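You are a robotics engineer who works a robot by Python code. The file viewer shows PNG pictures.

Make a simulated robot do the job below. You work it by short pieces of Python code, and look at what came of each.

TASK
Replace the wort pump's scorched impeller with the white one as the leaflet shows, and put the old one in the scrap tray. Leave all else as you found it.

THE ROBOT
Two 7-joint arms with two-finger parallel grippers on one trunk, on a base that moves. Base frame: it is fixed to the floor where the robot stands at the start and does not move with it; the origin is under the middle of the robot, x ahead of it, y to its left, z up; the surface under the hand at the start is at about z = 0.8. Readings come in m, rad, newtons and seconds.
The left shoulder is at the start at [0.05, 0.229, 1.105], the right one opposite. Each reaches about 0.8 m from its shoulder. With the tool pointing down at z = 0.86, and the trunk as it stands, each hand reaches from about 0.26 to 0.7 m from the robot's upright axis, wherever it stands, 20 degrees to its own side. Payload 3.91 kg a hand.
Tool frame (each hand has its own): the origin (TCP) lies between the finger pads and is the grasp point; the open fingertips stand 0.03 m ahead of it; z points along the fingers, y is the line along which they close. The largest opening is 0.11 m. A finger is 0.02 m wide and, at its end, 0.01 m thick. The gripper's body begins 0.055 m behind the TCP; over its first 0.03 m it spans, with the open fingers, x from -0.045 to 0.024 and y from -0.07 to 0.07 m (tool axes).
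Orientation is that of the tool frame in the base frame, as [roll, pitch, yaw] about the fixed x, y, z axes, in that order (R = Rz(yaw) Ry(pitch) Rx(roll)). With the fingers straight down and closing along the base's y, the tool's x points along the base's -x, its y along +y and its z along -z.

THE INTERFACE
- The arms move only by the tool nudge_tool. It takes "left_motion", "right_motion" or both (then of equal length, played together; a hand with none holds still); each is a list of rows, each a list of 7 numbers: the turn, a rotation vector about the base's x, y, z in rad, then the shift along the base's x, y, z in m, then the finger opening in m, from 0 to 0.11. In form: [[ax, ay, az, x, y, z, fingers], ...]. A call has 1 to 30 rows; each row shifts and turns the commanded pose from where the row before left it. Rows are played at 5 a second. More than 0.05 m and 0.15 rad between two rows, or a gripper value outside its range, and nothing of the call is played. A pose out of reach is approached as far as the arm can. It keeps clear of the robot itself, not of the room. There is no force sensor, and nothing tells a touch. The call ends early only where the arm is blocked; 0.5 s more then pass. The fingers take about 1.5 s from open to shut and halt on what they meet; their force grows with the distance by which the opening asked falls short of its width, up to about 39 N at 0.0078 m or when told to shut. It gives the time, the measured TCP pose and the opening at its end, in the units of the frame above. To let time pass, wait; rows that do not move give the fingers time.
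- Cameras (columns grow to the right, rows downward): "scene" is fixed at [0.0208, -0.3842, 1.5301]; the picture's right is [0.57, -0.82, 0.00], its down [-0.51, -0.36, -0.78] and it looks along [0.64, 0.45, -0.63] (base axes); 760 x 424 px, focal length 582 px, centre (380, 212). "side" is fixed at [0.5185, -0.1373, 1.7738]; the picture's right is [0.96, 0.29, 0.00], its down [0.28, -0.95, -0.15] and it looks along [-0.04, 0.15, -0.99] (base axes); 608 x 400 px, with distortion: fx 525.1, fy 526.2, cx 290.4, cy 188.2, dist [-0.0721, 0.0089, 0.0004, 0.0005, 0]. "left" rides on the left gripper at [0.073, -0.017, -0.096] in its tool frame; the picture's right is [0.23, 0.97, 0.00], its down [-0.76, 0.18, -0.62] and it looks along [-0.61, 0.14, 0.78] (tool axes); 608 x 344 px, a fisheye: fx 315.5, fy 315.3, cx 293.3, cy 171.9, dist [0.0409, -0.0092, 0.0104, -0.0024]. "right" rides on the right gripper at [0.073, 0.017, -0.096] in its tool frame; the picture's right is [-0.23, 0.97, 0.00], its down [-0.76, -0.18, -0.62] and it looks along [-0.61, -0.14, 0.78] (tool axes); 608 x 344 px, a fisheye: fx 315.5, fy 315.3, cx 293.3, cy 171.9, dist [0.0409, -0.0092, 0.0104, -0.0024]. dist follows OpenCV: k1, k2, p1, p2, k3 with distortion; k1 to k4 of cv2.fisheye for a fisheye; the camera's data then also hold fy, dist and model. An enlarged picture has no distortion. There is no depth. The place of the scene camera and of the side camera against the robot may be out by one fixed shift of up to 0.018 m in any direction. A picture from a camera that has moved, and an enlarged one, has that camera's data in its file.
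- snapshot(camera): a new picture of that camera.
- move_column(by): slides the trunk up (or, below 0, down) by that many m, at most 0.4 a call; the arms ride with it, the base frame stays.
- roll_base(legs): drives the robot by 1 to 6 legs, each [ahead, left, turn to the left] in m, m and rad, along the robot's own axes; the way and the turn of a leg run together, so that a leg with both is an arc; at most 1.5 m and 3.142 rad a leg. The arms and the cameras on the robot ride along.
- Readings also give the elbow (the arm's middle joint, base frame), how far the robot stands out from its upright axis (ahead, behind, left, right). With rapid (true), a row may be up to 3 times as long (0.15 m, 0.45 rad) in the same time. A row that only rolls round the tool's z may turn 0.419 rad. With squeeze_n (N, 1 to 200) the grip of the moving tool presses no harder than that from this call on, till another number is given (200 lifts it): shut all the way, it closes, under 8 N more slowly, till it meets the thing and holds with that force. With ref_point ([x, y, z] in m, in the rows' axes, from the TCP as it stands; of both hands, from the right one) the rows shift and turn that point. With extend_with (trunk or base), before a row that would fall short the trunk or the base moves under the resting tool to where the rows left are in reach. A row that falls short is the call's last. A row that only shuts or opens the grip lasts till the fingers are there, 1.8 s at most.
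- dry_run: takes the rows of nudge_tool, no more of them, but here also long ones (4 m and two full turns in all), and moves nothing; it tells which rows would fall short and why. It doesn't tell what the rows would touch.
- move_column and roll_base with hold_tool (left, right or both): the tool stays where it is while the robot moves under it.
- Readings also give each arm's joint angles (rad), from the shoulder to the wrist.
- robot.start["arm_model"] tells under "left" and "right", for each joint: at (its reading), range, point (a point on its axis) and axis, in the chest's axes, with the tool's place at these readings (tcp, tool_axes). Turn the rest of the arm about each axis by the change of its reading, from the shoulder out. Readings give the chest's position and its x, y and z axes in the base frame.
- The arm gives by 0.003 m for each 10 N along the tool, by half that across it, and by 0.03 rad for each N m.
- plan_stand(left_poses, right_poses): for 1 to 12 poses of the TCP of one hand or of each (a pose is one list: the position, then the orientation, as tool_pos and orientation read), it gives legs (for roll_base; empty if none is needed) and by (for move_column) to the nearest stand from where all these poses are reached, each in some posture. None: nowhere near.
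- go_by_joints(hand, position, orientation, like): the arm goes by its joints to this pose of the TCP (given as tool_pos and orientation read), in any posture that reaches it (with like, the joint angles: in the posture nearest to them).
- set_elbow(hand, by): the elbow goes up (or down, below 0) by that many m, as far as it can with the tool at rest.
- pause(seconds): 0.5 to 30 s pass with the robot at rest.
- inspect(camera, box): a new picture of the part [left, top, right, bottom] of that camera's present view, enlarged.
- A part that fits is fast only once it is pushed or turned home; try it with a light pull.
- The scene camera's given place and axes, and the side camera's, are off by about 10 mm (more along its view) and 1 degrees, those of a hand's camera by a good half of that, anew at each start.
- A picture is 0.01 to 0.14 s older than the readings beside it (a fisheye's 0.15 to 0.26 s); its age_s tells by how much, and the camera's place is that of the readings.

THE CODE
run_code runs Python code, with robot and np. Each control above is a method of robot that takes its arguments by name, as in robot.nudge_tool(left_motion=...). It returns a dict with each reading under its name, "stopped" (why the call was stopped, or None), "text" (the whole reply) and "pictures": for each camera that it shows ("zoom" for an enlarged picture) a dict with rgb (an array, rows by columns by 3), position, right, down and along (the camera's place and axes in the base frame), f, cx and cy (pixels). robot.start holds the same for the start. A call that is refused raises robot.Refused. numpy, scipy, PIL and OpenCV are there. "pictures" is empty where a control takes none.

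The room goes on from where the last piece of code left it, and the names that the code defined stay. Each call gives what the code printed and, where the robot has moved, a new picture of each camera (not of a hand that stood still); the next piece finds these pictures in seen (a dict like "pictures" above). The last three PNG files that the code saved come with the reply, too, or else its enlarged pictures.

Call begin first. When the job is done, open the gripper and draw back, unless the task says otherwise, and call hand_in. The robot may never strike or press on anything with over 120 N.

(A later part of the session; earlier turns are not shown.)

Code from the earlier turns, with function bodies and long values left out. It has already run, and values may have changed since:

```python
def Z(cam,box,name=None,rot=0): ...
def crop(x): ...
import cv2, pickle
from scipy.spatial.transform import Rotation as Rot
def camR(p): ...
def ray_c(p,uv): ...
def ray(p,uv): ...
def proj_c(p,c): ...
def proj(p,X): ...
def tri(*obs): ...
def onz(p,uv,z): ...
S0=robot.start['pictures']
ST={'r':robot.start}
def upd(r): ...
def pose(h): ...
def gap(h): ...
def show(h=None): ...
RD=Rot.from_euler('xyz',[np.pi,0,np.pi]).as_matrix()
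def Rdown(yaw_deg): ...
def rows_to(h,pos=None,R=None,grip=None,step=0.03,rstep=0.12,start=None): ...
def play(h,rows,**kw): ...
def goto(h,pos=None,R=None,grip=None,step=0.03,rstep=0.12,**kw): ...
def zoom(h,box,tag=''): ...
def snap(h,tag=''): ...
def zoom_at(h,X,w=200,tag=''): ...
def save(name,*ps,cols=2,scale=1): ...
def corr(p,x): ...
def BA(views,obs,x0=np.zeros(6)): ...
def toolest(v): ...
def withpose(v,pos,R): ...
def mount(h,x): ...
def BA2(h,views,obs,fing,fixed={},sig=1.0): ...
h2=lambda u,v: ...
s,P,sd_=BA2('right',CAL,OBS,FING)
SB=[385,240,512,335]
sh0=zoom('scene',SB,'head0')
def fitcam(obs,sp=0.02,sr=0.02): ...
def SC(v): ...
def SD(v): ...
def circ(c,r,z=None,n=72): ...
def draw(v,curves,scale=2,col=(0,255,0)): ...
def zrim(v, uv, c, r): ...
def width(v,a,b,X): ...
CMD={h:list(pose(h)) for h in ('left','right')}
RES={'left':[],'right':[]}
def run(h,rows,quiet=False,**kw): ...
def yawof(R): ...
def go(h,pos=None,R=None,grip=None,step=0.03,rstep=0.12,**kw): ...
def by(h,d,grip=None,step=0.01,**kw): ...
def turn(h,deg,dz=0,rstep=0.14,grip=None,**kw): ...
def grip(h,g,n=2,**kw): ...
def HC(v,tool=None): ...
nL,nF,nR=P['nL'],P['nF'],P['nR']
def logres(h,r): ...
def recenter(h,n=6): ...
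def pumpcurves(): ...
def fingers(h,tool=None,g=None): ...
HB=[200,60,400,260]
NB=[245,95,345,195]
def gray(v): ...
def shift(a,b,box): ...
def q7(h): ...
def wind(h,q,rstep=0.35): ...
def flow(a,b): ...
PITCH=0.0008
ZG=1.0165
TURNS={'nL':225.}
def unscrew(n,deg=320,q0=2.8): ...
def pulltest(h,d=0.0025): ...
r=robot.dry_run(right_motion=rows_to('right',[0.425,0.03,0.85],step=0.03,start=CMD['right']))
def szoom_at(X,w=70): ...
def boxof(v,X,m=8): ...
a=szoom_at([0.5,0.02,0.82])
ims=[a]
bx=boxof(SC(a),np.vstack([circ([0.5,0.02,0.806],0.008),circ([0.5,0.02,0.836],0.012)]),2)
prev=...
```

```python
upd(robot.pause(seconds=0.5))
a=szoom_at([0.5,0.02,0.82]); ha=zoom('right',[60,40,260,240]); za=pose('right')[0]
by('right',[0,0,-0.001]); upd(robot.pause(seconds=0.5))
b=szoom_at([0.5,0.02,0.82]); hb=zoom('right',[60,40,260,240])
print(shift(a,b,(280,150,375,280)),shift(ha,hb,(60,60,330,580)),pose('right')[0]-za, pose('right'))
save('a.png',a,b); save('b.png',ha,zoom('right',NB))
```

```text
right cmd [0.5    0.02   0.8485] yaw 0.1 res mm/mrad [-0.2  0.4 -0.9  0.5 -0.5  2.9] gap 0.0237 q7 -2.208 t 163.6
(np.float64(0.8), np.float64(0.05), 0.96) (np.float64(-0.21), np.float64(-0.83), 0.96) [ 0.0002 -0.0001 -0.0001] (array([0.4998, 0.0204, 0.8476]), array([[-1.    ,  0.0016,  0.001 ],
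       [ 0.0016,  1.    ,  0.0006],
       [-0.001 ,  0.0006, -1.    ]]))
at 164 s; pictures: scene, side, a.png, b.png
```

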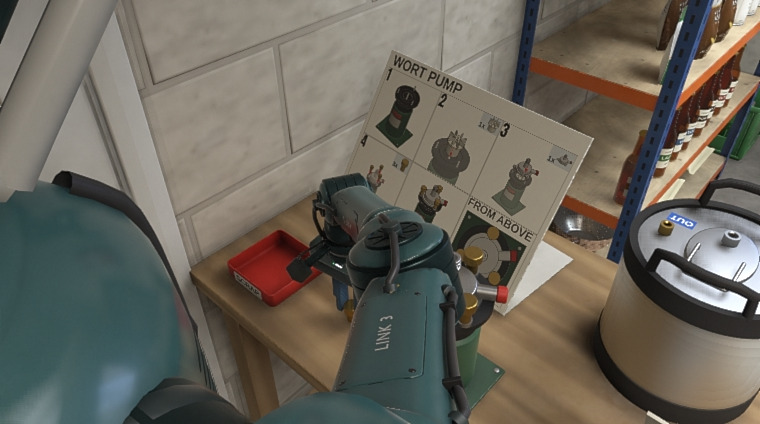

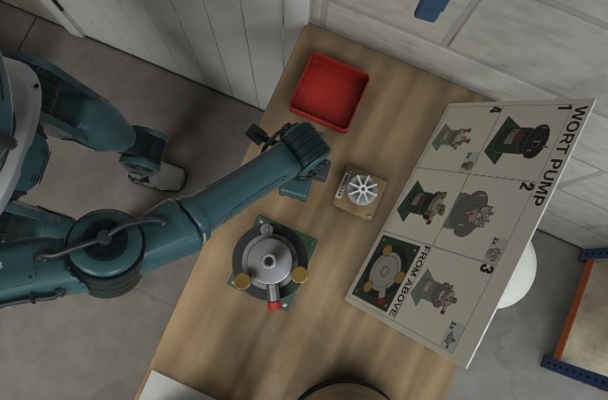

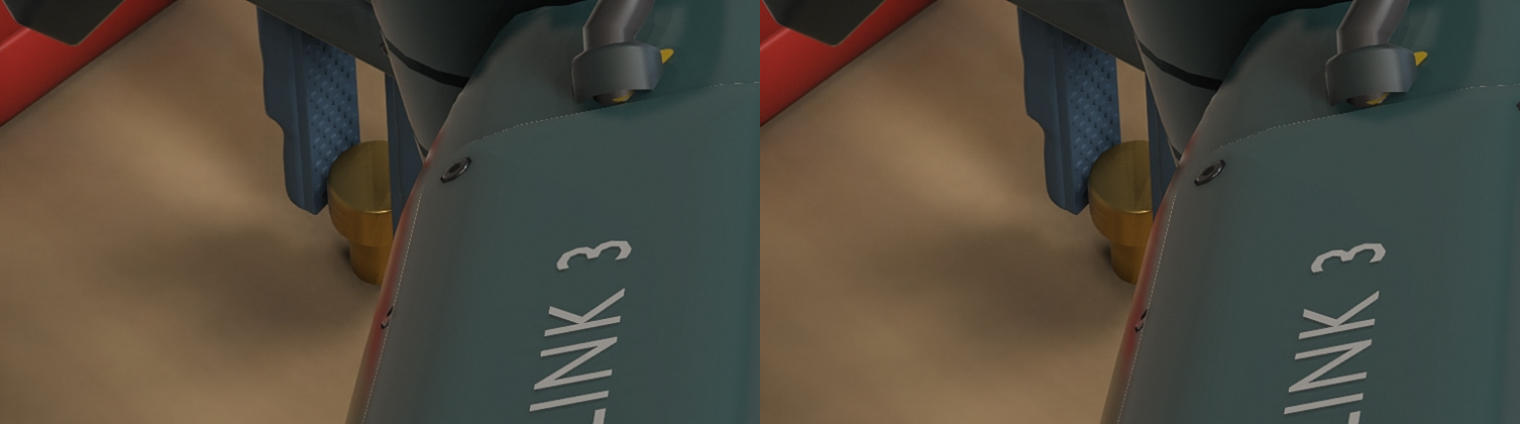

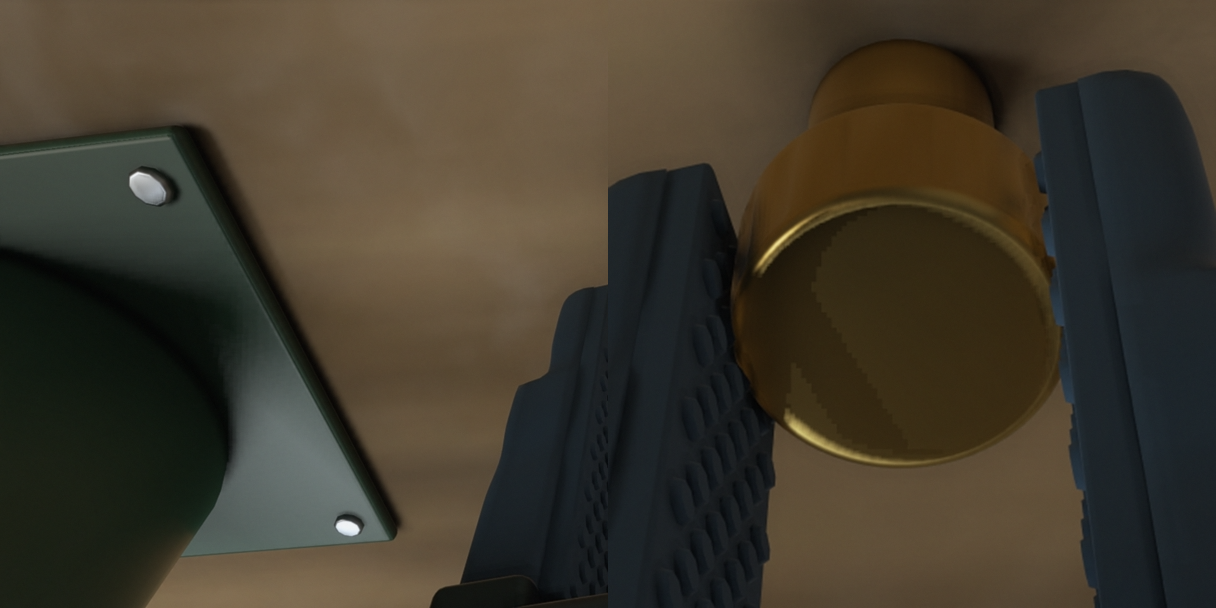

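```python
by('right',[0,0,0.001])
grip('right',0.028); grip('right',0.04)
PARK={'nL':[CMD['right'][0].copy(),zoom('right',HB)]}
go('right',[0.50,0.02,0.90],step=0.012); 
z=zoom('right',HB); save('a.png',PARK['nL'][1],z)
go('right',[0.49,0.01,1.00]); go('right',[0.48,-0.03,1.08]); go('right',[nR[0],nR[1],1.08]); go('right',[nR[0],nR[1],1.062])
```

```text
right cmd [0.5    0.02   0.8495] yaw 0.1 res mm/mrad [-0.3  0.4 -1.9  0.5 -0.5  2.9] gap 0.0237 q7 -2.204 t 164.3
right cmd [0.5    0.02   0.8495] yaw 0.1 res mm/mrad [-1.4  1.7 -0.8  0.5 -0.5  2.9] gap 0.0276 q7 -2.215 t 165.1
right cmd [0.5    0.02   0.8495] yaw 0.1 res mm/mrad [-1.4  1.7 -0.8  0.5 -0.5  2.9] gap 0.0396 q7 -2.215 t 165.9
right cmd [0.5  0.02 0.9 ] yaw 0.1 res mm/mrad [-0.6  1.9 -0.1  0.5 -1.5  2.9] gap 0.0396 q7 -2.093 t 167.3
right cmd [0.49 0.01 1.  ] yaw 0.1 res mm/mrad [-1.7  0.2 -1.7  0.5 -1.5  2.9] gap 0.0396 q7 -1.96 t 168.6
right cmd [ 0.48 -0.03  1.08] yaw 0.1 res mm/mrad [-2.8  1.5  1.  -1.5 -1.5  0.7] gap 0.0396 q7 -1.895 t 169.8
right cmd [ 0.4665 -0.1808  1.08  ] yaw 0.1 res mm/mrad [-1.7  1.2  0.6 -1.5 -1.5  0.7] gap 0.0396 q7 -1.951 t 171.4
right cmd [ 0.4665 -0.1808  1.062 ] yaw 0.1 res mm/mrad [ 0.1  1.6  0.3  0.5 -0.5  2.9] gap 0.0396 q7 -1.95 t 171.9
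at 172 s; pictures: scene, right, side, a.png
```

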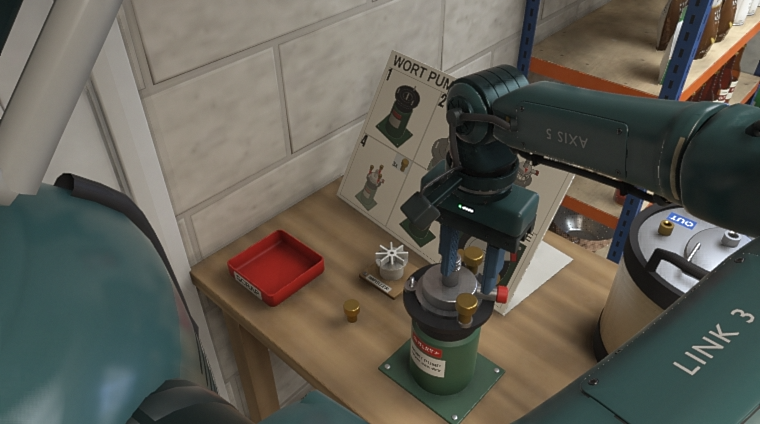

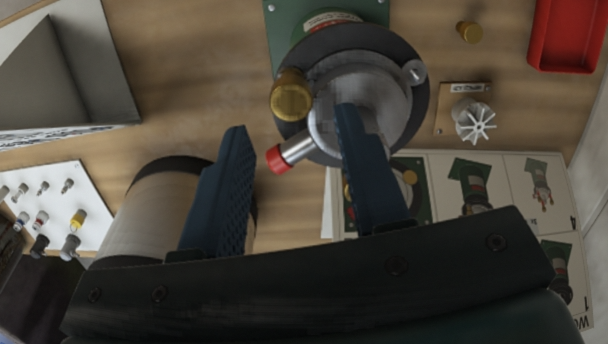

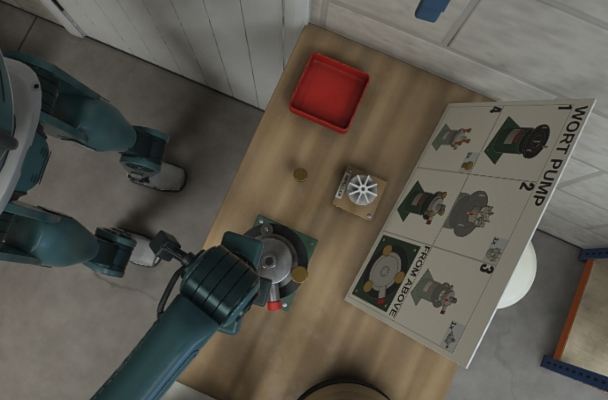

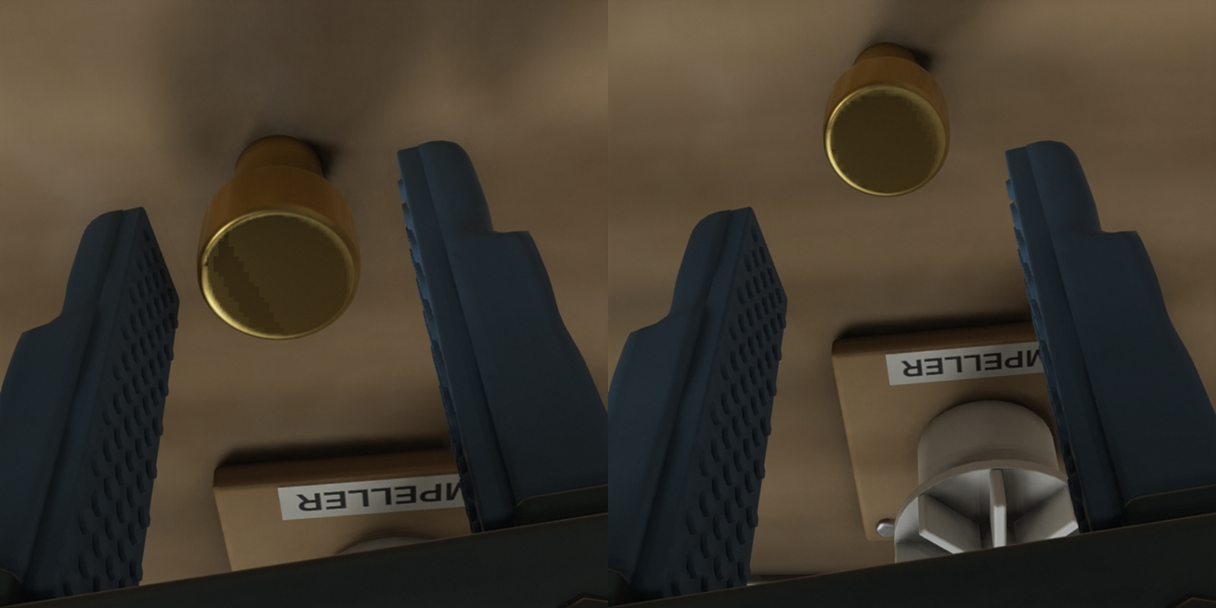

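```python
def hover(n,q0,g=0.034,z=1.062):
    h='right'; c=P[n]; k=len(RES[h])
    go(h,[c[0],c[1],z],grip=g,step=0.015,quiet=True)
    d=np.degrees(q7(h)-q0)
    for i in range(3): turn(h,d/3,rstep=0.35,quiet=True)
    e=np.mean(RES[h][k:],axis=0); e[:3]*=0.75; e[3:]*=0.5
    CMD[h][0]=CMD[h][0]+e[:3]; CMD[h][1]=CMD[h][1]@Rot.from_rotvec(e[3:]).as_matrix(); RES[h]=[x-e for x in RES[h]]
    print('  aim corrected',(e*1000).round(1))
    go(h,[c[0],c[1],z],Rdown(yawof(CMD[h][1])),quiet=True)
recenter('right',5)
hover('nR',2.8)
go('right',[nR[0],nR[1],1.035],step=0.012); go('right',[nR[0],nR[1],ZG],step=0.006); upd(robot.pause(seconds=0.5))
zs=zoom('scene',SB); zh=zoom('right',HB)
save('a.png',draw(SC(zs),fingers('right'),2)); save('b.png',draw(HC(zh,CMD['right']),[circ(nR,.012)],1))
```

```text
recentred [-1.3  1.3  0.  -0.3 -1.3  2. ]
  aim corrected [-0.3 -0.6 -0.4  1.3  0.6  0.1]
right cmd [ 0.4665 -0.1808  1.035 ] yaw 87.7 res mm/mrad [-0.1 -0.7 -0.6  3.6  2.  -1.2] gap 0.0338 q7 2.707 t 178.7
right cmd [ 0.4665 -0.1808  1.0165] yaw 87.7 res mm/mrad [ 0.1 -0.3 -0.4  3.6  3.  -2.2] gap 0.0338 q7 2.719 t 179.8
at 180 s; pictures: scene, right, side, a.png, b.png
```

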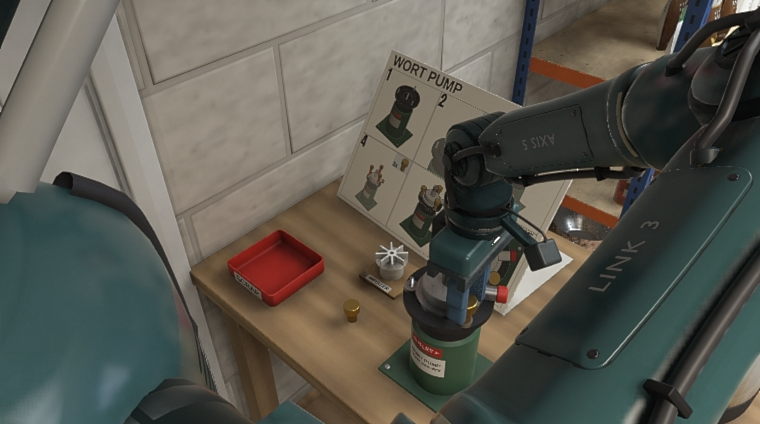

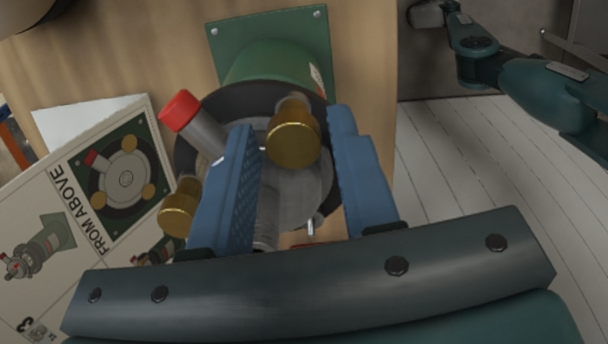

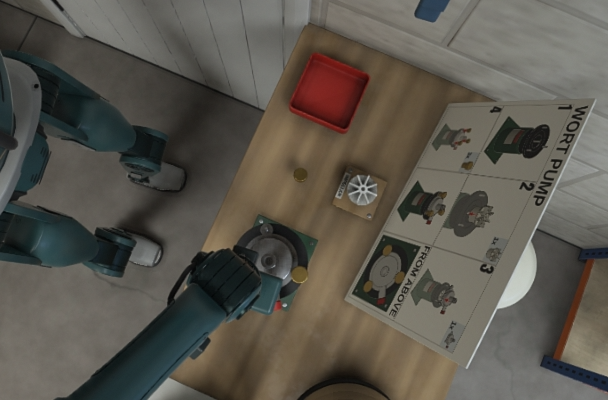

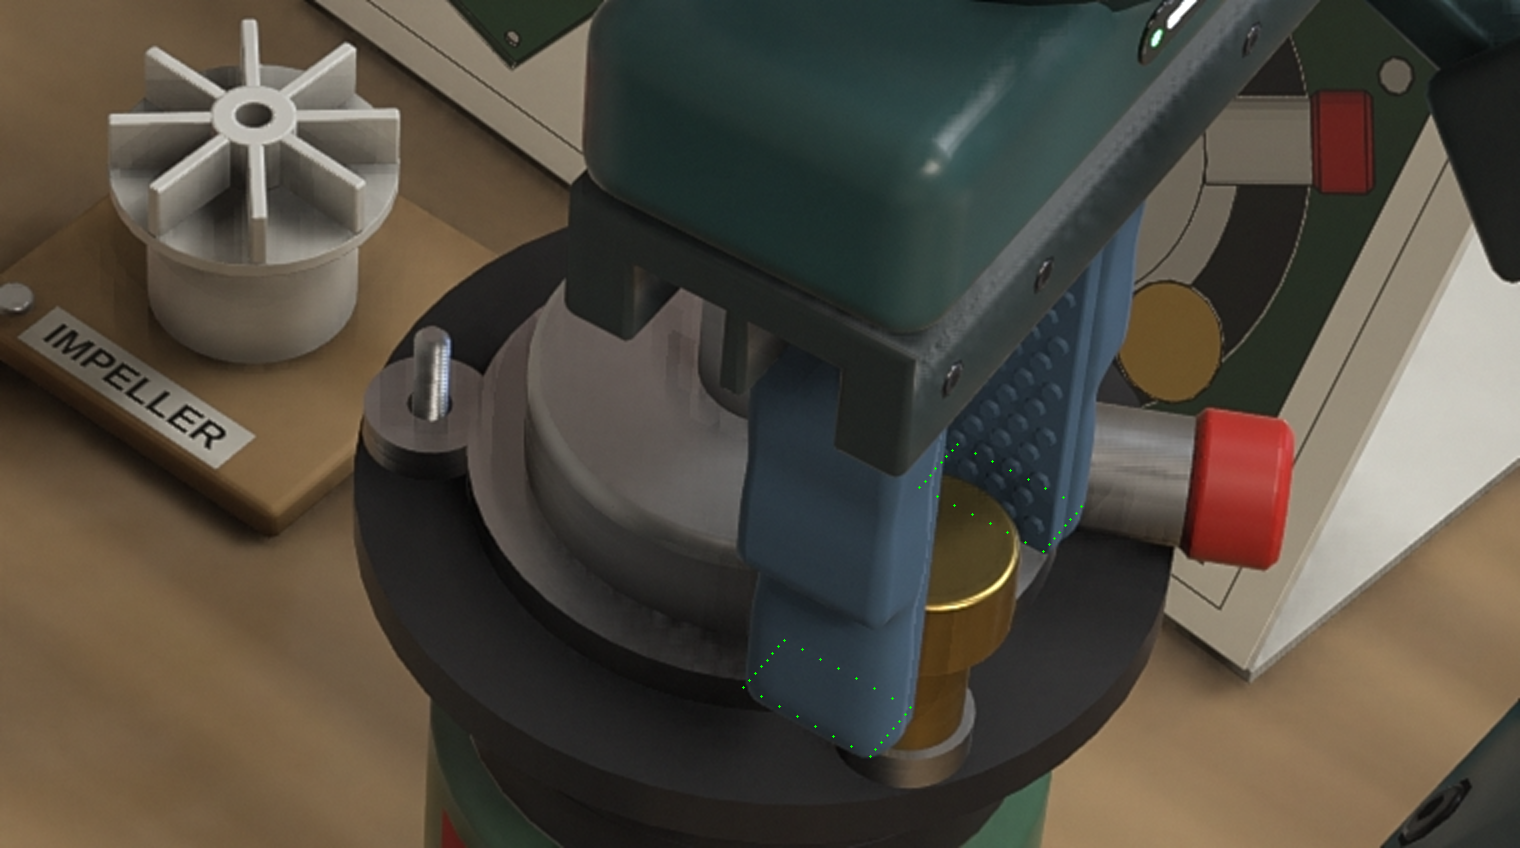

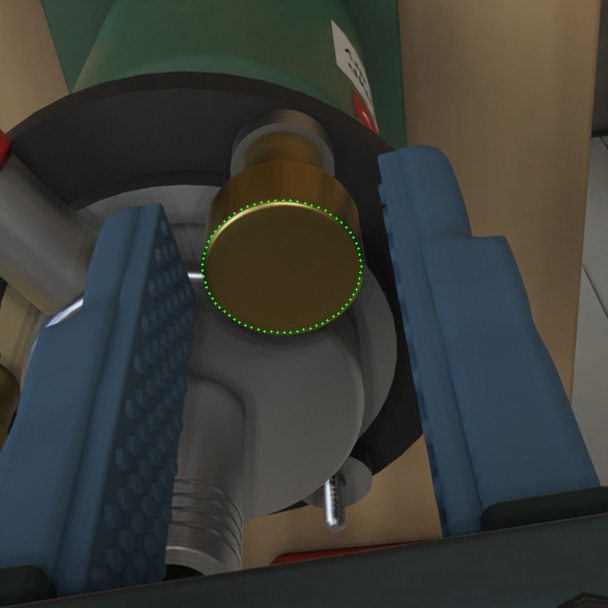

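```python
KB={'nL':(175,85,262,165),'nF':(446,25,540,115),'nR':(410,232,512,335)}
def stroke(n,deg,sq=39):
    h='right'; grip(h,0.0,squeeze_n=sq,quiet=True); g0=gap(h)
    turn(h,deg,dz=deg/360*PITCH,rstep=0.2); TURNS[n]=TURNS.get(n,0)+deg
    upd(robot.pause(seconds=0.5))
def letgo(n):
    h='right'; grip(h,0.032,quiet=True); by(h,[0,0,1.062-CMD[h][0][2]],step=0.015,quiet=True)
def down(n,z=None):
    c=P[n]; z=ZG+TURNS.get(n,0)/360*PITCH if z is None else z
    go('right',[c[0],c[1],z+0.012],step=0.012,quiet=True); go('right',[c[0],c[1],z],step=0.006,quiet=True)
def rise(n):
    s1=zoom('scene',SB); s=shift(sh0,s1,KB[n]); 
    k=-(proj(SC(sh0),P[n]+[0,0,.001])-proj(SC(sh0),P[n]))[0,1]
    print('  ',n,'turned',TURNS.get(n),'rise mm %.2f'%(-s[1]/k),'side px',s[0],'match',s[2]); return -s[1]/k,s1
for i in range(3):
    if i: down('nR')
    stroke('nR',315); letgo('nR')
    turn('right',-80,rstep=0.3,quiet=True); _,s1=rise('nR')
    hover('nR',2.8)
save('a.png',s1)
```

```text
right cmd [ 0.4665 -0.1808  1.0172] yaw 42.7 res mm/mrad [ 0.6  0.3 -0.8  1.6  3.  -8.6] gap 0.0236 q7 -2.684 t 187.3
   nR turned 315 rise mm 0.59 side px 0.28 match 0.73
  aim corrected [-0.1 -0.6 -0.3  0.8 -0.1  1.9]
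right cmd [ 0.4665 -0.1808  1.0179] yaw 42.5 res mm/mrad [ 0.  -0.3  0.5  3.6  1.   1. ] gap 0.0238 q7 -2.67 t 204.6
   nR turned 630 rise mm 1.21 side px -0.04 match 0.71
  aim corrected [ 0.3  0.6 -0.8 -0.1  0.5  0.7]
right cmd [ 0.4665 -0.1808  1.0186] yaw 42.3 res mm/mrad [ 0.8 -1.8  0.4 -2.6 -2.  -6.2] gap 0.0236 q7 -2.681 t 222.3
   nR turned 945 rise mm 1.88 side px 0.29 match 0.71
  aim corrected [-0.2  0.3 -0.7 -0.4 -0.6  0.9]
at 231 s; pictures: scene, right, side, a.png
```

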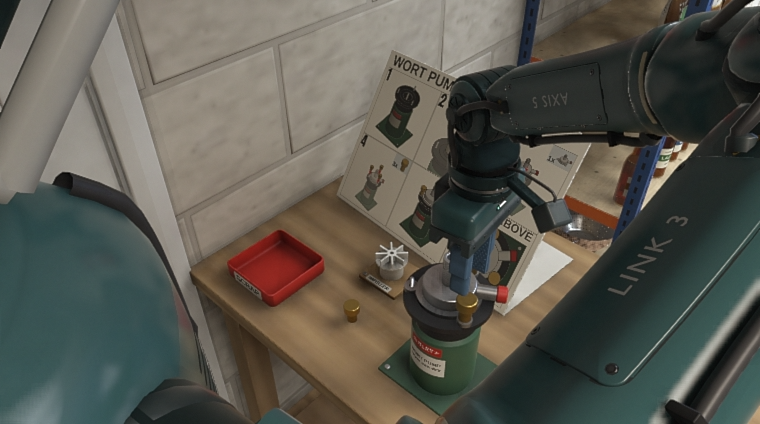

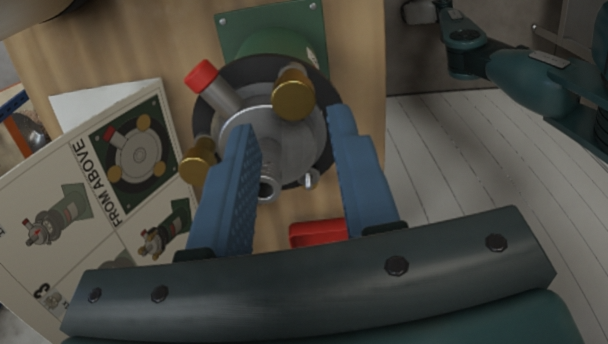

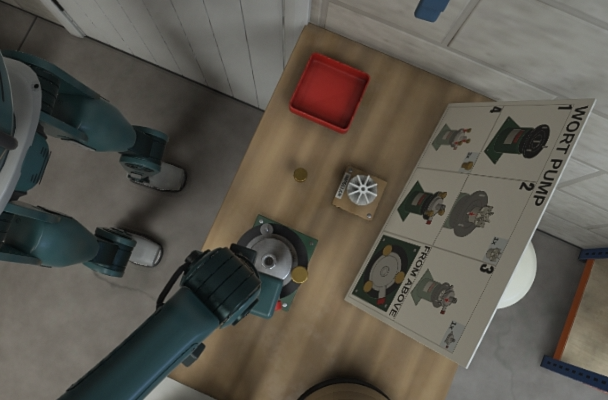

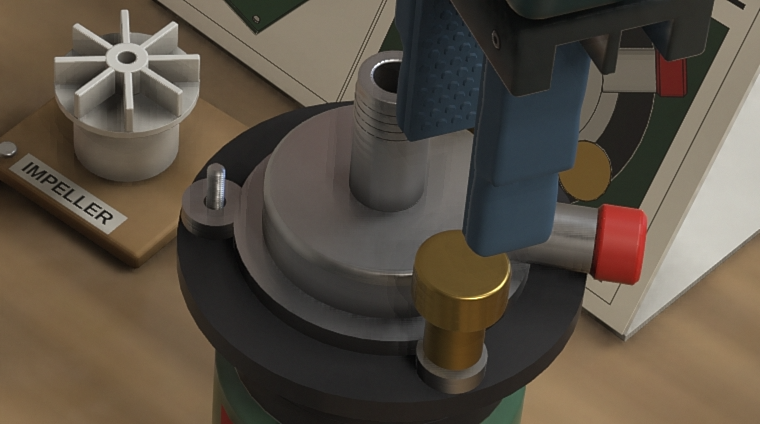

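```python
def isfree(h='right'):
    z0_=pose(h)[0][2]; f=pulltest(h); dz=pose(h)[0][2]-z0_
    if f>2 and dz>0.0008: return True
    by(h,[0,0,-0.0025],step=0.0013,quiet=True); return False
down('nR'); stroke('nR',315); free=isfree()
if not free:
    letgo('nR'); hover('nR',2.8); down('nR')
    for k in range(3):
        stroke('nR',105); free=isfree(); print(TURNS,free)
        if free: break
save('a.png',zoom('scene',SB),zoom('right',NB))
```

```text
right cmd [ 0.4665 -0.1808  1.0193] yaw 42.8 res mm/mrad [ 0.  -0.7 -0.2 -2.6  2.  -2.5] gap 0.0236 q7 -2.688 t 240.0
  pull: picture moved 0.22 px, z moved 0.0 mm
  aim corrected [ 0.4 -0.3 -1.   0.5  0.3  0.1]
right cmd [ 0.4665 -0.1808  1.0195] yaw -167.0 res mm/mrad [-1.5  0.  -0.5  2.6 -1.  -1.8] gap 0.0238 q7 0.956 t 256.5
  pull: picture moved 0.42 px, z moved 0.0 mm
{'nL': 1505.0, 'nR': 1365} False
right cmd [ 0.4665 -0.1808  1.0198] yaw -62.0 res mm/mrad [ 1.  -1.4 -0.7 -2.6 -3.  -0.2] gap 0.0238 q7 -0.857 t 262.1
  pull: picture moved 10.68 px, z moved 3.1 mm
{'nL': 1505.0, 'nR': 1470} True
at 264 s; pictures: scene, right, side, a.png
```

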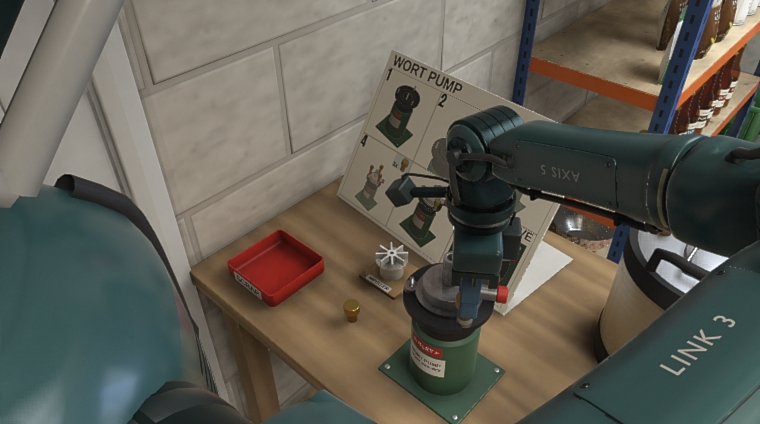

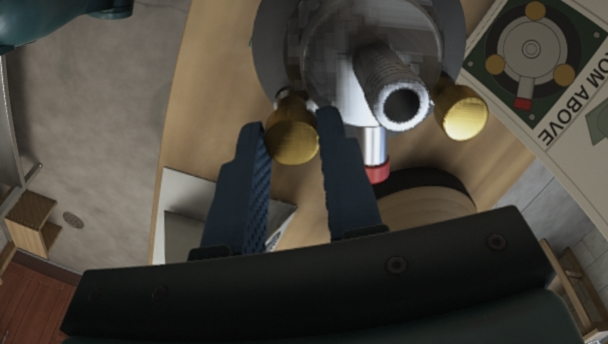

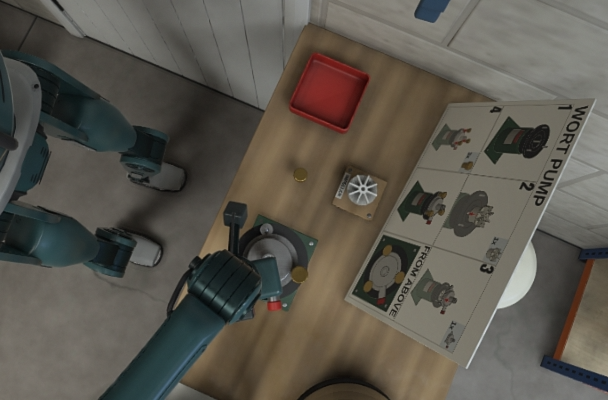

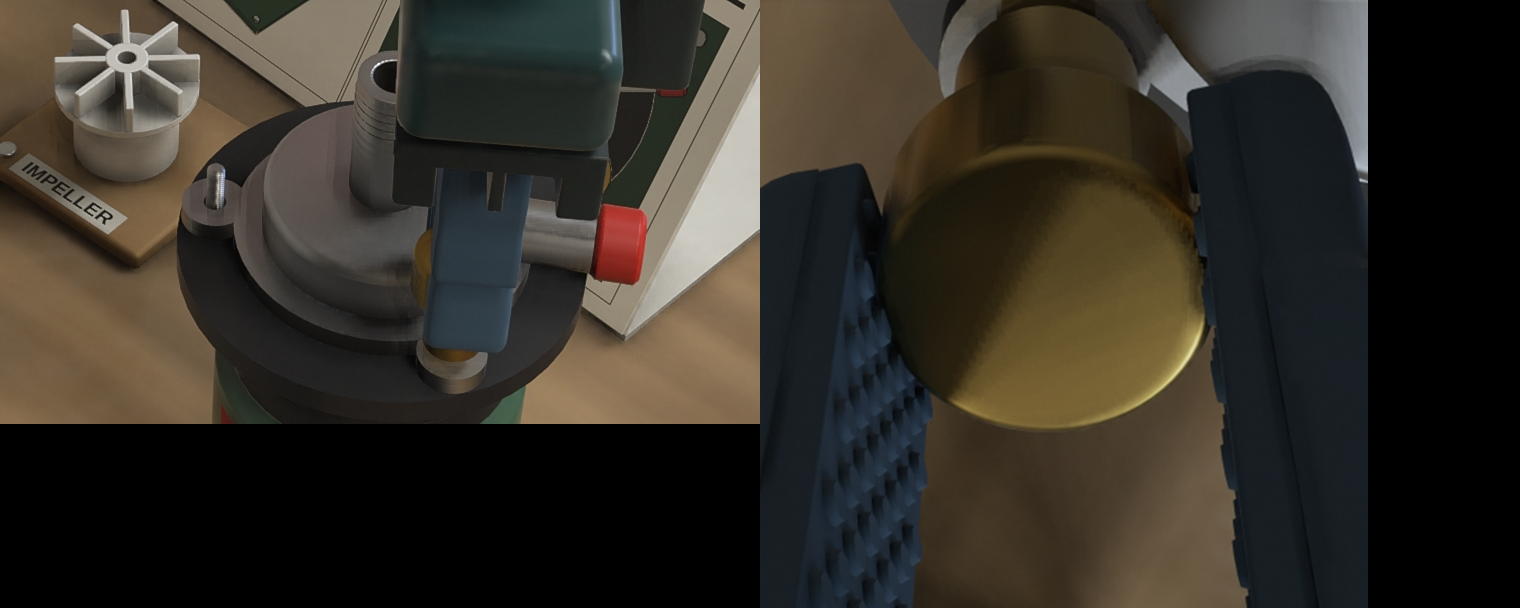

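```python
def softcenter(h,k,gain=0.8):
    e=np.mean(RES[h][k:],axis=0); e[:3]*=gain; e[3:]*=0.5
    CMD[h][0]=CMD[h][0]+e[:3]; CMD[h][1]=CMD[h][1]@Rot.from_rotvec(e[3:]).as_matrix(); RES[h]=[x-e for x in RES[h]]
    print('  aim corrected',(e*1000).round(1))
def setdown(h,zexp,box=[60,40,260,240],tb=(60,60,330,580),step=0.0012,n=8):
    c=CMD[h][0]
    go(h,[c[0],c[1],zexp+0.003],step=0.004,quiet=True); upd(robot.pause(seconds=0.5))
    a=zoom(h,box)
    for i in range(n):
        z0_=pose(h)[0][2]
        by(h,[0,0,-step],quiet=True); upd(robot.pause(seconds=0.5)); b=zoom(h,box); s=shift(a,b,tb); a=b
        print('  z cmd %.4f read %.4f'%(CMD[h][0][2],pose(h)[0][2]),[float(x) for x in s])
        if s[1]<1.0 and pose(h)[0][2]-z0_>-0.0005: return True
    return False
def carry_to_park(n,xy):
    h='right'; c=P[n]
    by(h,[0,0,1.045-CMD[h][0][2]],step=0.004,quiet=True); k=len(RES[h]); by(h,[0,0,0.055],step=0.015,quiet=True)
    go(h,[0.46,-0.10,1.10],Rdown(0),quiet=True); go(h,[xy[0],xy[1],1.08],quiet=True); go(h,[xy[0],xy[1],0.98],quiet=True); go(h,[xy[0],xy[1],0.90],quiet=True)
    softcenter(h,k); go(h,[xy[0],xy[1],0.87],Rdown(0),step=0.012)
carry_to_park('nR',(0.463,0.022))
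print(setdown('right',0.8535))
save('a.png',zoom('right',HB),szoom_at([0.48,0.02,0.82]))
```

```text
aim corrected [-0.3 -0.2 -0.  -0.1 -0.1 -0. ]
right cmd [0.463 0.022 0.87 ] yaw -0.0 res mm/mrad [-0.5 -1.6 -0.8 -0.6 -0.   1.6] gap 0.0238 q7 -1.943 t 274.2
  z cmd 0.8553 read 0.8547 [-1.8, 2.53, 0.93]
  z cmd 0.8541 read 0.8533 [-3.39, 3.62, 0.92]
  z cmd 0.8529 read 0.8535 [-2.1, 3.1, 0.94]
  z cmd 0.8517 read 0.8511 [-2.25, 3.17, 0.94]
  z cmd 0.8505 read 0.8511 [0.06, -0.31, 0.95]
True
at 281 s; pictures: scene, right, side, a.png
```

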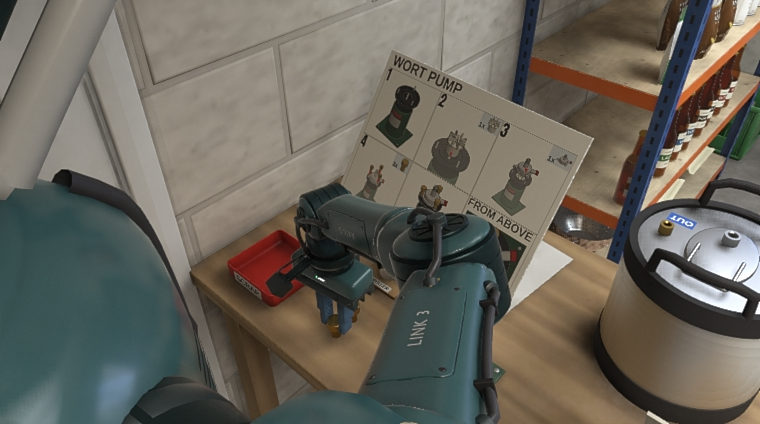

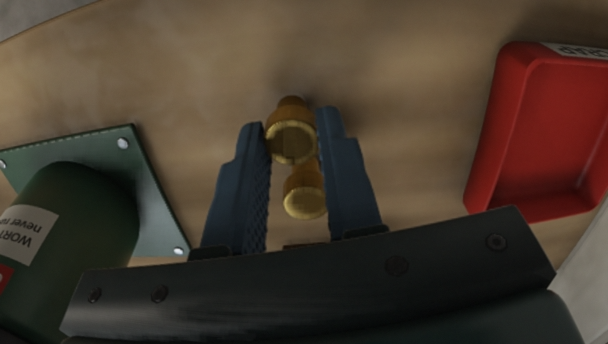

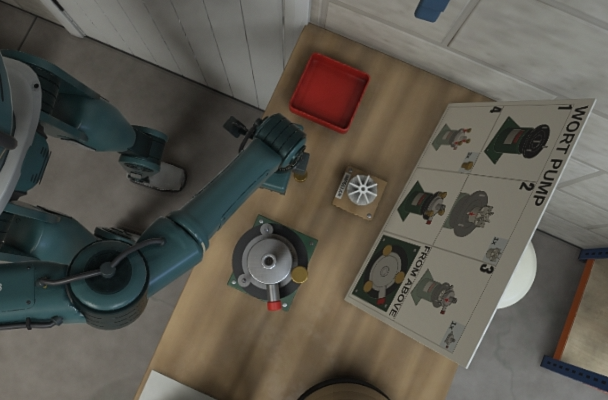

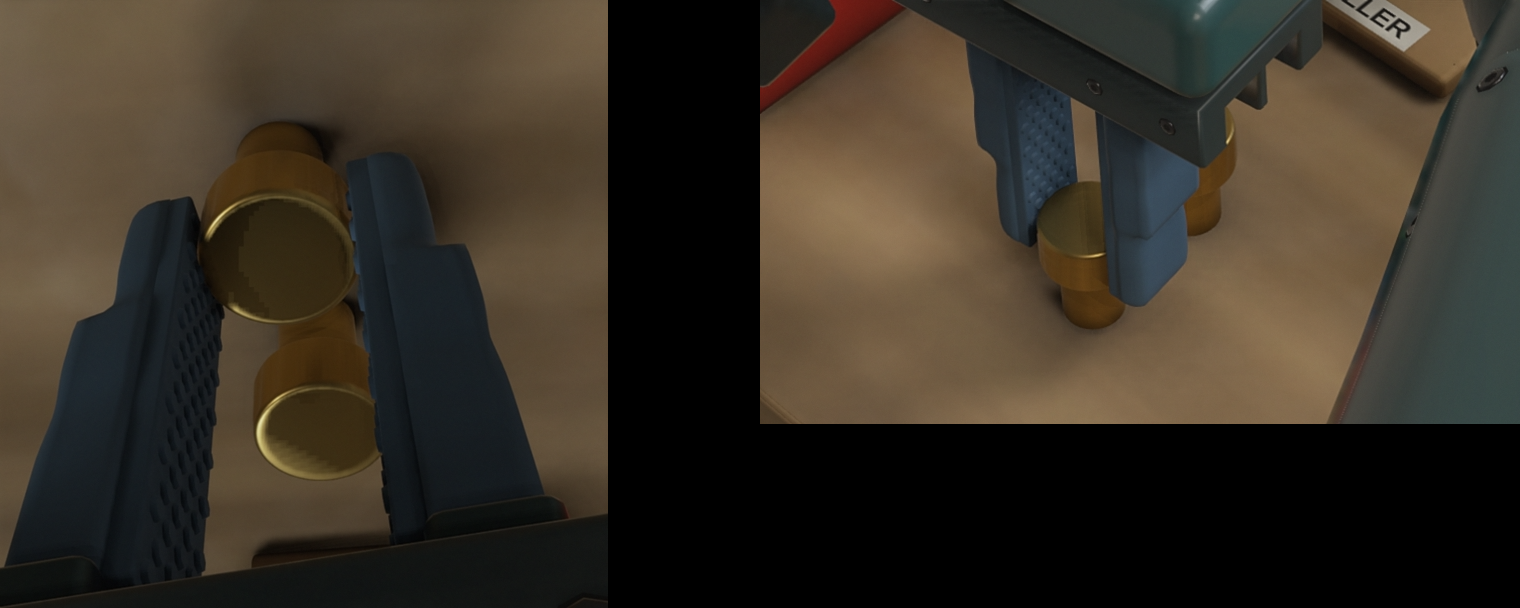

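```python
def release_park(n):
    h='right'; by(h,[0,0,0.0008],quiet=True); grip(h,0.028,quiet=True); grip(h,0.04,quiet=True)
    PARK[n]=[CMD[h][0].copy(),zoom(h,HB)]
    k=len(RES[h]); by(h,[0,0,0.05],step=0.012,quiet=True); by(h,[0,0,0.1],quiet=True); go(h,[0.47,-0.02,1.085],quiet=True); return k
k=release_park('nR')
go('right',[nF[0],nF[1],1.085],quiet=True); softcenter('right',k)
hover('nF',2.1); down('nF'); upd(robot.pause(seconds=0.5)); print(yawof(CMD['right'][1]),q7('right'))
zs=zoom('scene',SB); zh=zoom('right',HB)
save('a.png',draw(SC(zs),fingers('right'),1),draw(HC(zh,CMD['right']),[circ(nF,.012)],1))
```

```text
aim corrected [-0.4 -0.4 -1.1 -0.3 -0.4  0.8]
  aim corrected [ 0.5  0.3  0.1 -0.8 -0.  -0.4]
115.95180409925827 2.028
at 300 s; pictures: scene, right, side, a.png
```

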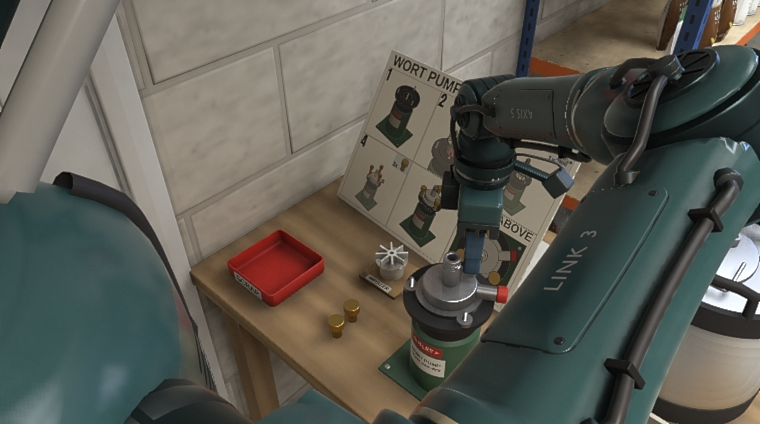

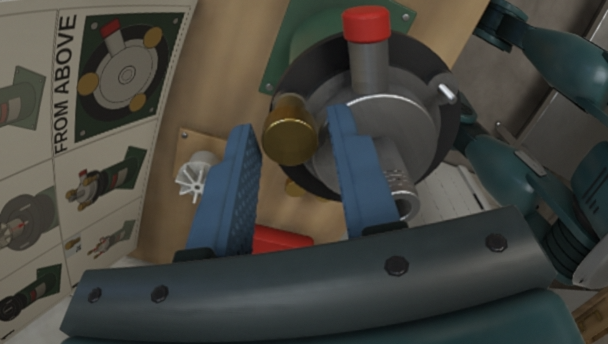

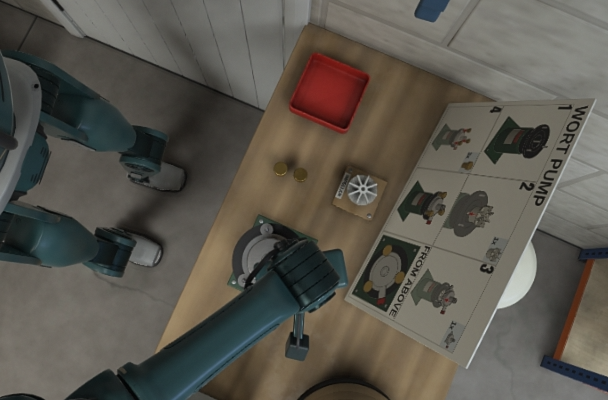

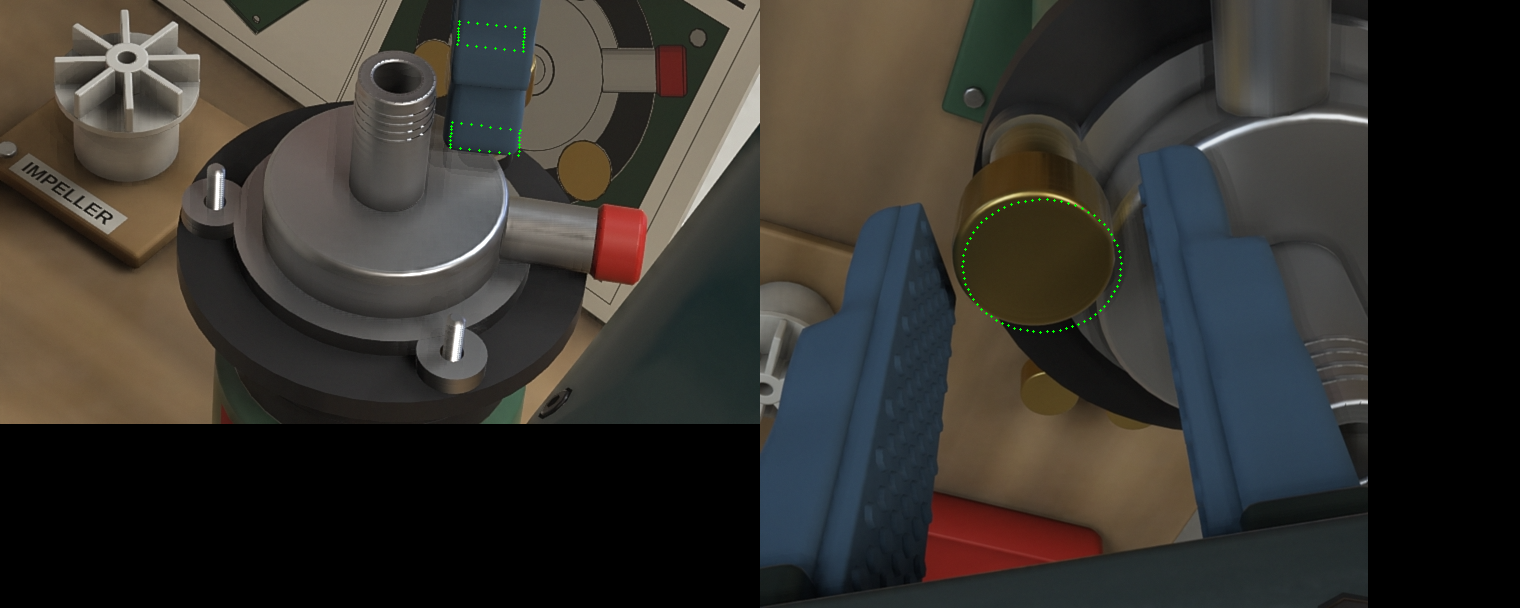

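```python
from scipy.ndimage import map_coordinates
def gradimg(v,s=1.0):
    I=cv2.GaussianBlur(np.sqrt(v['rgb'].astype(np.float32)),(0,0),s)
    return cv2.Sobel(I,cv2.CV_32F,1,0)/8,cv2.Sobel(I,cv2.CV_32F,0,1)/8
def edgescore(G,u):
    t=np.gradient(u,axis=0); n=np.c_[t[:,1],-t[:,0]]; n/=np.linalg.norm(n,axis=1)[:,None]+1e-9
    g=[map_coordinates(G[0][...,c],u[:,::-1].T,order=1)*n[:,0]+map_coordinates(G[1][...,c],u[:,::-1].T,order=1)*n[:,1] for c in range(3)]
    return np.minimum(np.linalg.norm(g,axis=0),0.5)
def arc(c,r,z,a0,a1,n=30):
    t=np.radians(np.linspace(a0,a1,n)); return np.c_[c[0]+r*np.cos(t),c[1]+r*np.sin(t),np.full(n,z)]
def knobcurves(v,c):
    d=np.array(c[:2])-v['position'][:2]; a=np.degrees(np.arctan2(d[1],d[0]))
    return [arc(c,0.0118,c[2]-0.0007,a-80,a+80,40),arc(c,0.0121,c[2]-0.0125,a+180-65,a+180+65,30)]
def fitshape(v,c,fn,rng=0.003,s=1.0):
    G=gradimg(v,s); c=np.array(c,float)
    def sc(d): return np.concatenate([edgescore(G,proj(v,k)) for k in fn(v,c+[d[0],d[1],0])]).mean()
    best=np.zeros(2)
    for st,r in ((0.0003,rng),(0.0001,0.0003)):
        g=np.arange(-r,r+1e-9,st); cand=[best+[x,y] for x in g for y in g]; S=[sc(d) for d in cand]; best=cand[int(np.argmax(S))]
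    return c+[best[0],best[1],0],max(S)
v=HC(zh,CMD['right']); c,sc_=fitshape(v,nF,knobcurves); print((c-nF)*1000,sc_)
ims=[draw(v,knobcurves(v,c),1)]
for zz in (PARK['nR'],PARK['nL']):
    v=HC(zz[1],(zz[0],RD)); c0=zz[0]+[0,0,-0.019]; c0[2]=0.832; c2,sc_=fitshape(v,c0,knobcurves); print(c2,sc_); ims.append(draw(v,knobcurves(v,c2),1))
save('a.png',*ims,cols=3)
```

```text
[ 1.7 -0.8  0. ] 0.4141258256061398
[0.4614 0.0219 0.832 ] 0.4054912735552046
[0.5002 0.0194 0.832 ] 0.3898996621660527
at 300 s; pictures: a.png
```

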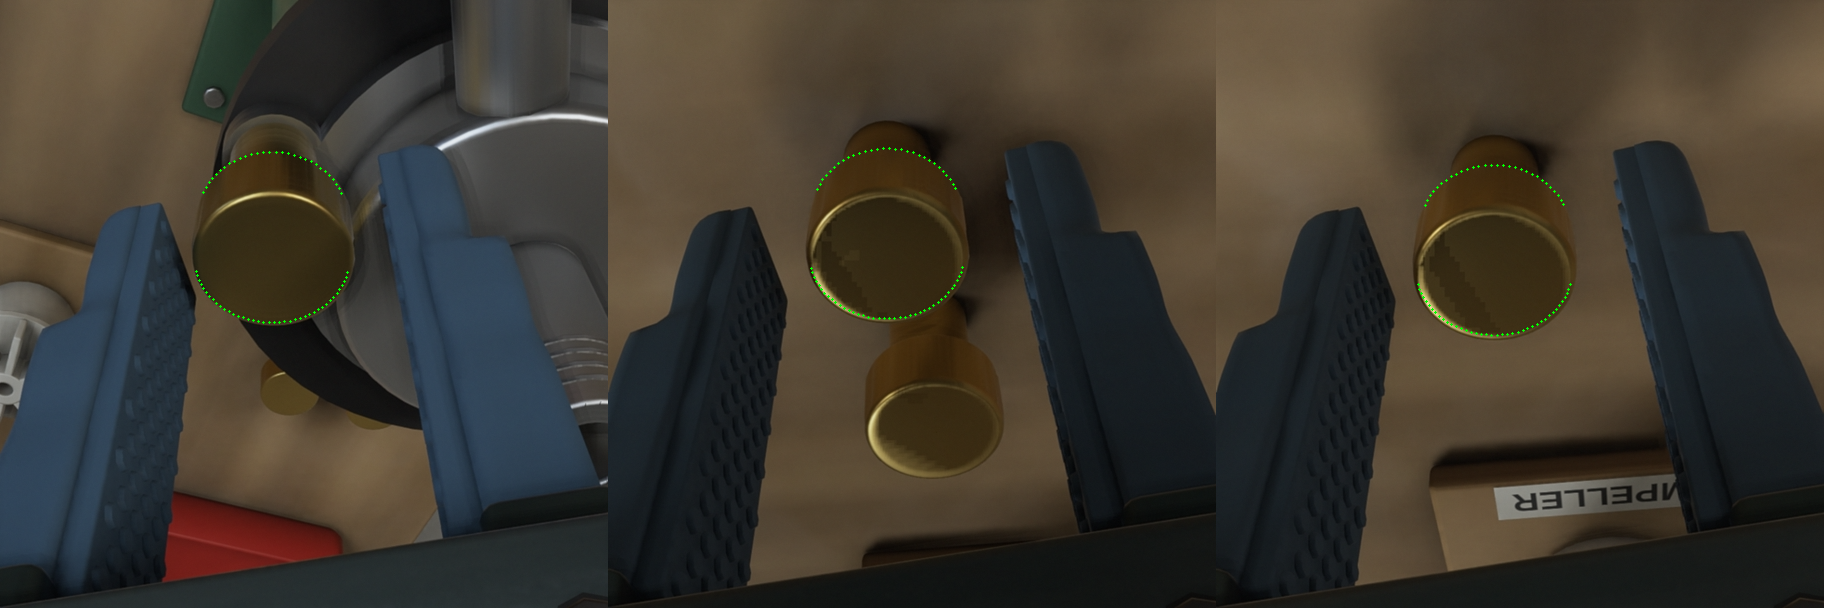

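```python
def knobcurves(v,c):
    d=np.array(c[:2])-v['position'][:2]; a=np.degrees(np.arctan2(d[1],d[0]))
    return [arc(c,0.0121,c[2]-0.0007,a-80,a+80,40),arc(c,0.0123,c[2]-0.0125,a+180-65,a+180+65,30)]
def centre(ztop,h='right',tol=0.0004):
    upd(robot.pause(seconds=0.5)); z=zoom(h,HB); v=HC(z,CMD[h]); c0=np.r_[CMD[h][0][:2],ztop]
    c,s=fitshape(v,c0,knobcurves); d=c-c0; print('  knob offset mm',(d*1000).round(1)[:2],'score %.2f'%s)
    if s>0.25 and np.linalg.norm(d)>tol: by(h,d,quiet=True)
    return draw(v,knobcurves(v,c),1)
ims=[]
for i in range(5):
    if i: hover('nF',2.1); down('nF')
    ims.append(centre(nF[2]+TURNS.get('nF',0)/360*PITCH))
    stroke('nF',270); letgo('nF')
    if i in (0,4): _,s1=rise('nF')
save('a.png',*ims,s1,cols=3)
```

```text
knob offset mm [ 1.4 -0.9] score 0.46
right cmd [ 0.5439 -0.15    1.0171] yaw 26.0 res mm/mrad [-1.   0.1 -0.2 -0.6  1.  -7.6] gap 0.0236 q7 -2.616 t 307.5
   nF turned 270 rise mm 0.41 side px -0.08 match 0.95
  aim corrected [0.3 0.2 0.1 0.5 0.3 0.2]
  knob offset mm [-0.2  0.6] score 0.43
right cmd [ 0.5423 -0.1485  1.0177] yaw 26.1 res mm/mrad [ 2.3 -0.6 -1.6 -0.6 -3.  -0.5] gap 0.0236 q7 -2.609 t 324.4
  aim corrected [ 0.2 -0.  -1.2  0.   0.9  0.3]
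  knob offset mm [-0.1 -0.9] score 0.45
right cmd [ 0.5424 -0.15    1.0183] yaw 26.0 res mm/mrad [ 0.   0.3  0.3  1.6 -1.  -7.4] gap 0.0237 q7 -2.613 t 341.5
  aim corrected [-0.3 -0.  -0.5 -1.3 -0.   0.9]
  knob offset mm [ 0.3 -1. ] score 0.44
right cmd [ 0.5428 -0.1501  1.0189] yaw 26.4 res mm/mrad [ 0.   0.6  0.3 -3.6  1.  -3.9] gap 0.0234 q7 -2.62 t 358.5
  aim corrected [ 0.2  0.  -0.4  0.4 -0.1 -0.1]
  knob offset mm [ 0.6 -0.2] score 0.44
right cmd [ 0.5431 -0.1493  1.0195] yaw 26.4 res mm/mrad [-0.4 -0.4 -0.5  1.6 -1.  -5.4] gap 0.0238 q7 -2.62 t 375.0
   nF turned 1350 rise mm 2.86 side px 0.61 match 0.81
at 377 s; pictures: scene, right, side
```

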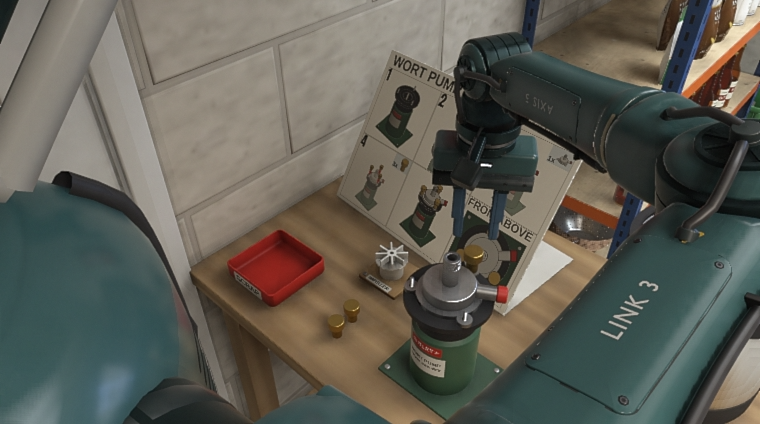

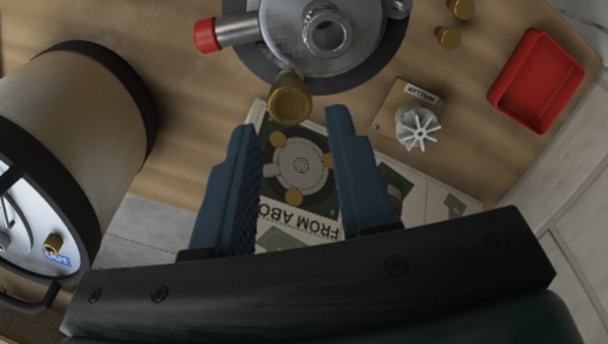

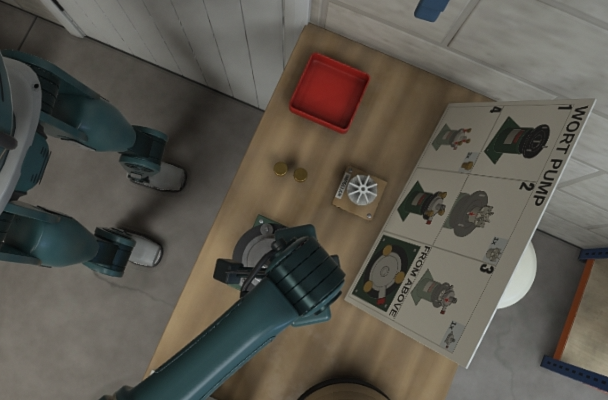

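```python
P['nF']=nF=nF+np.array([0.0003,-0.0005,0])
hover('nF',1.1); down('nF'); centre(nF[2]+0.003)
stroke('nF',180); free=isfree(); print(free)
if free:
    zin=zoom('right',NB)
    carry_to_park('nF',(0.427,0.024)); print(setdown('right',0.8515))
    save('a.png',zin,szoom_at([0.45,0.02,0.82]))
```

```text
aim corrected [-0.1  0.5 -0.4  0.1  0.5 -0.1]
  knob offset mm [ 0.2 -0.1] score 0.41
right cmd [ 0.5428 -0.1496  1.0199] yaw -6.5 res mm/mrad [ 1.  -0.5 -0.5 -1.6 -2.  -4.5] gap 0.0235 q7 -2.051 t 389.2
  pull: picture moved 1.03 px, z moved 0.2 mm
False
at 392 s; pictures: scene, right, side, 467_zoom.png, 472_zoom.png, 475_zoom.png
```

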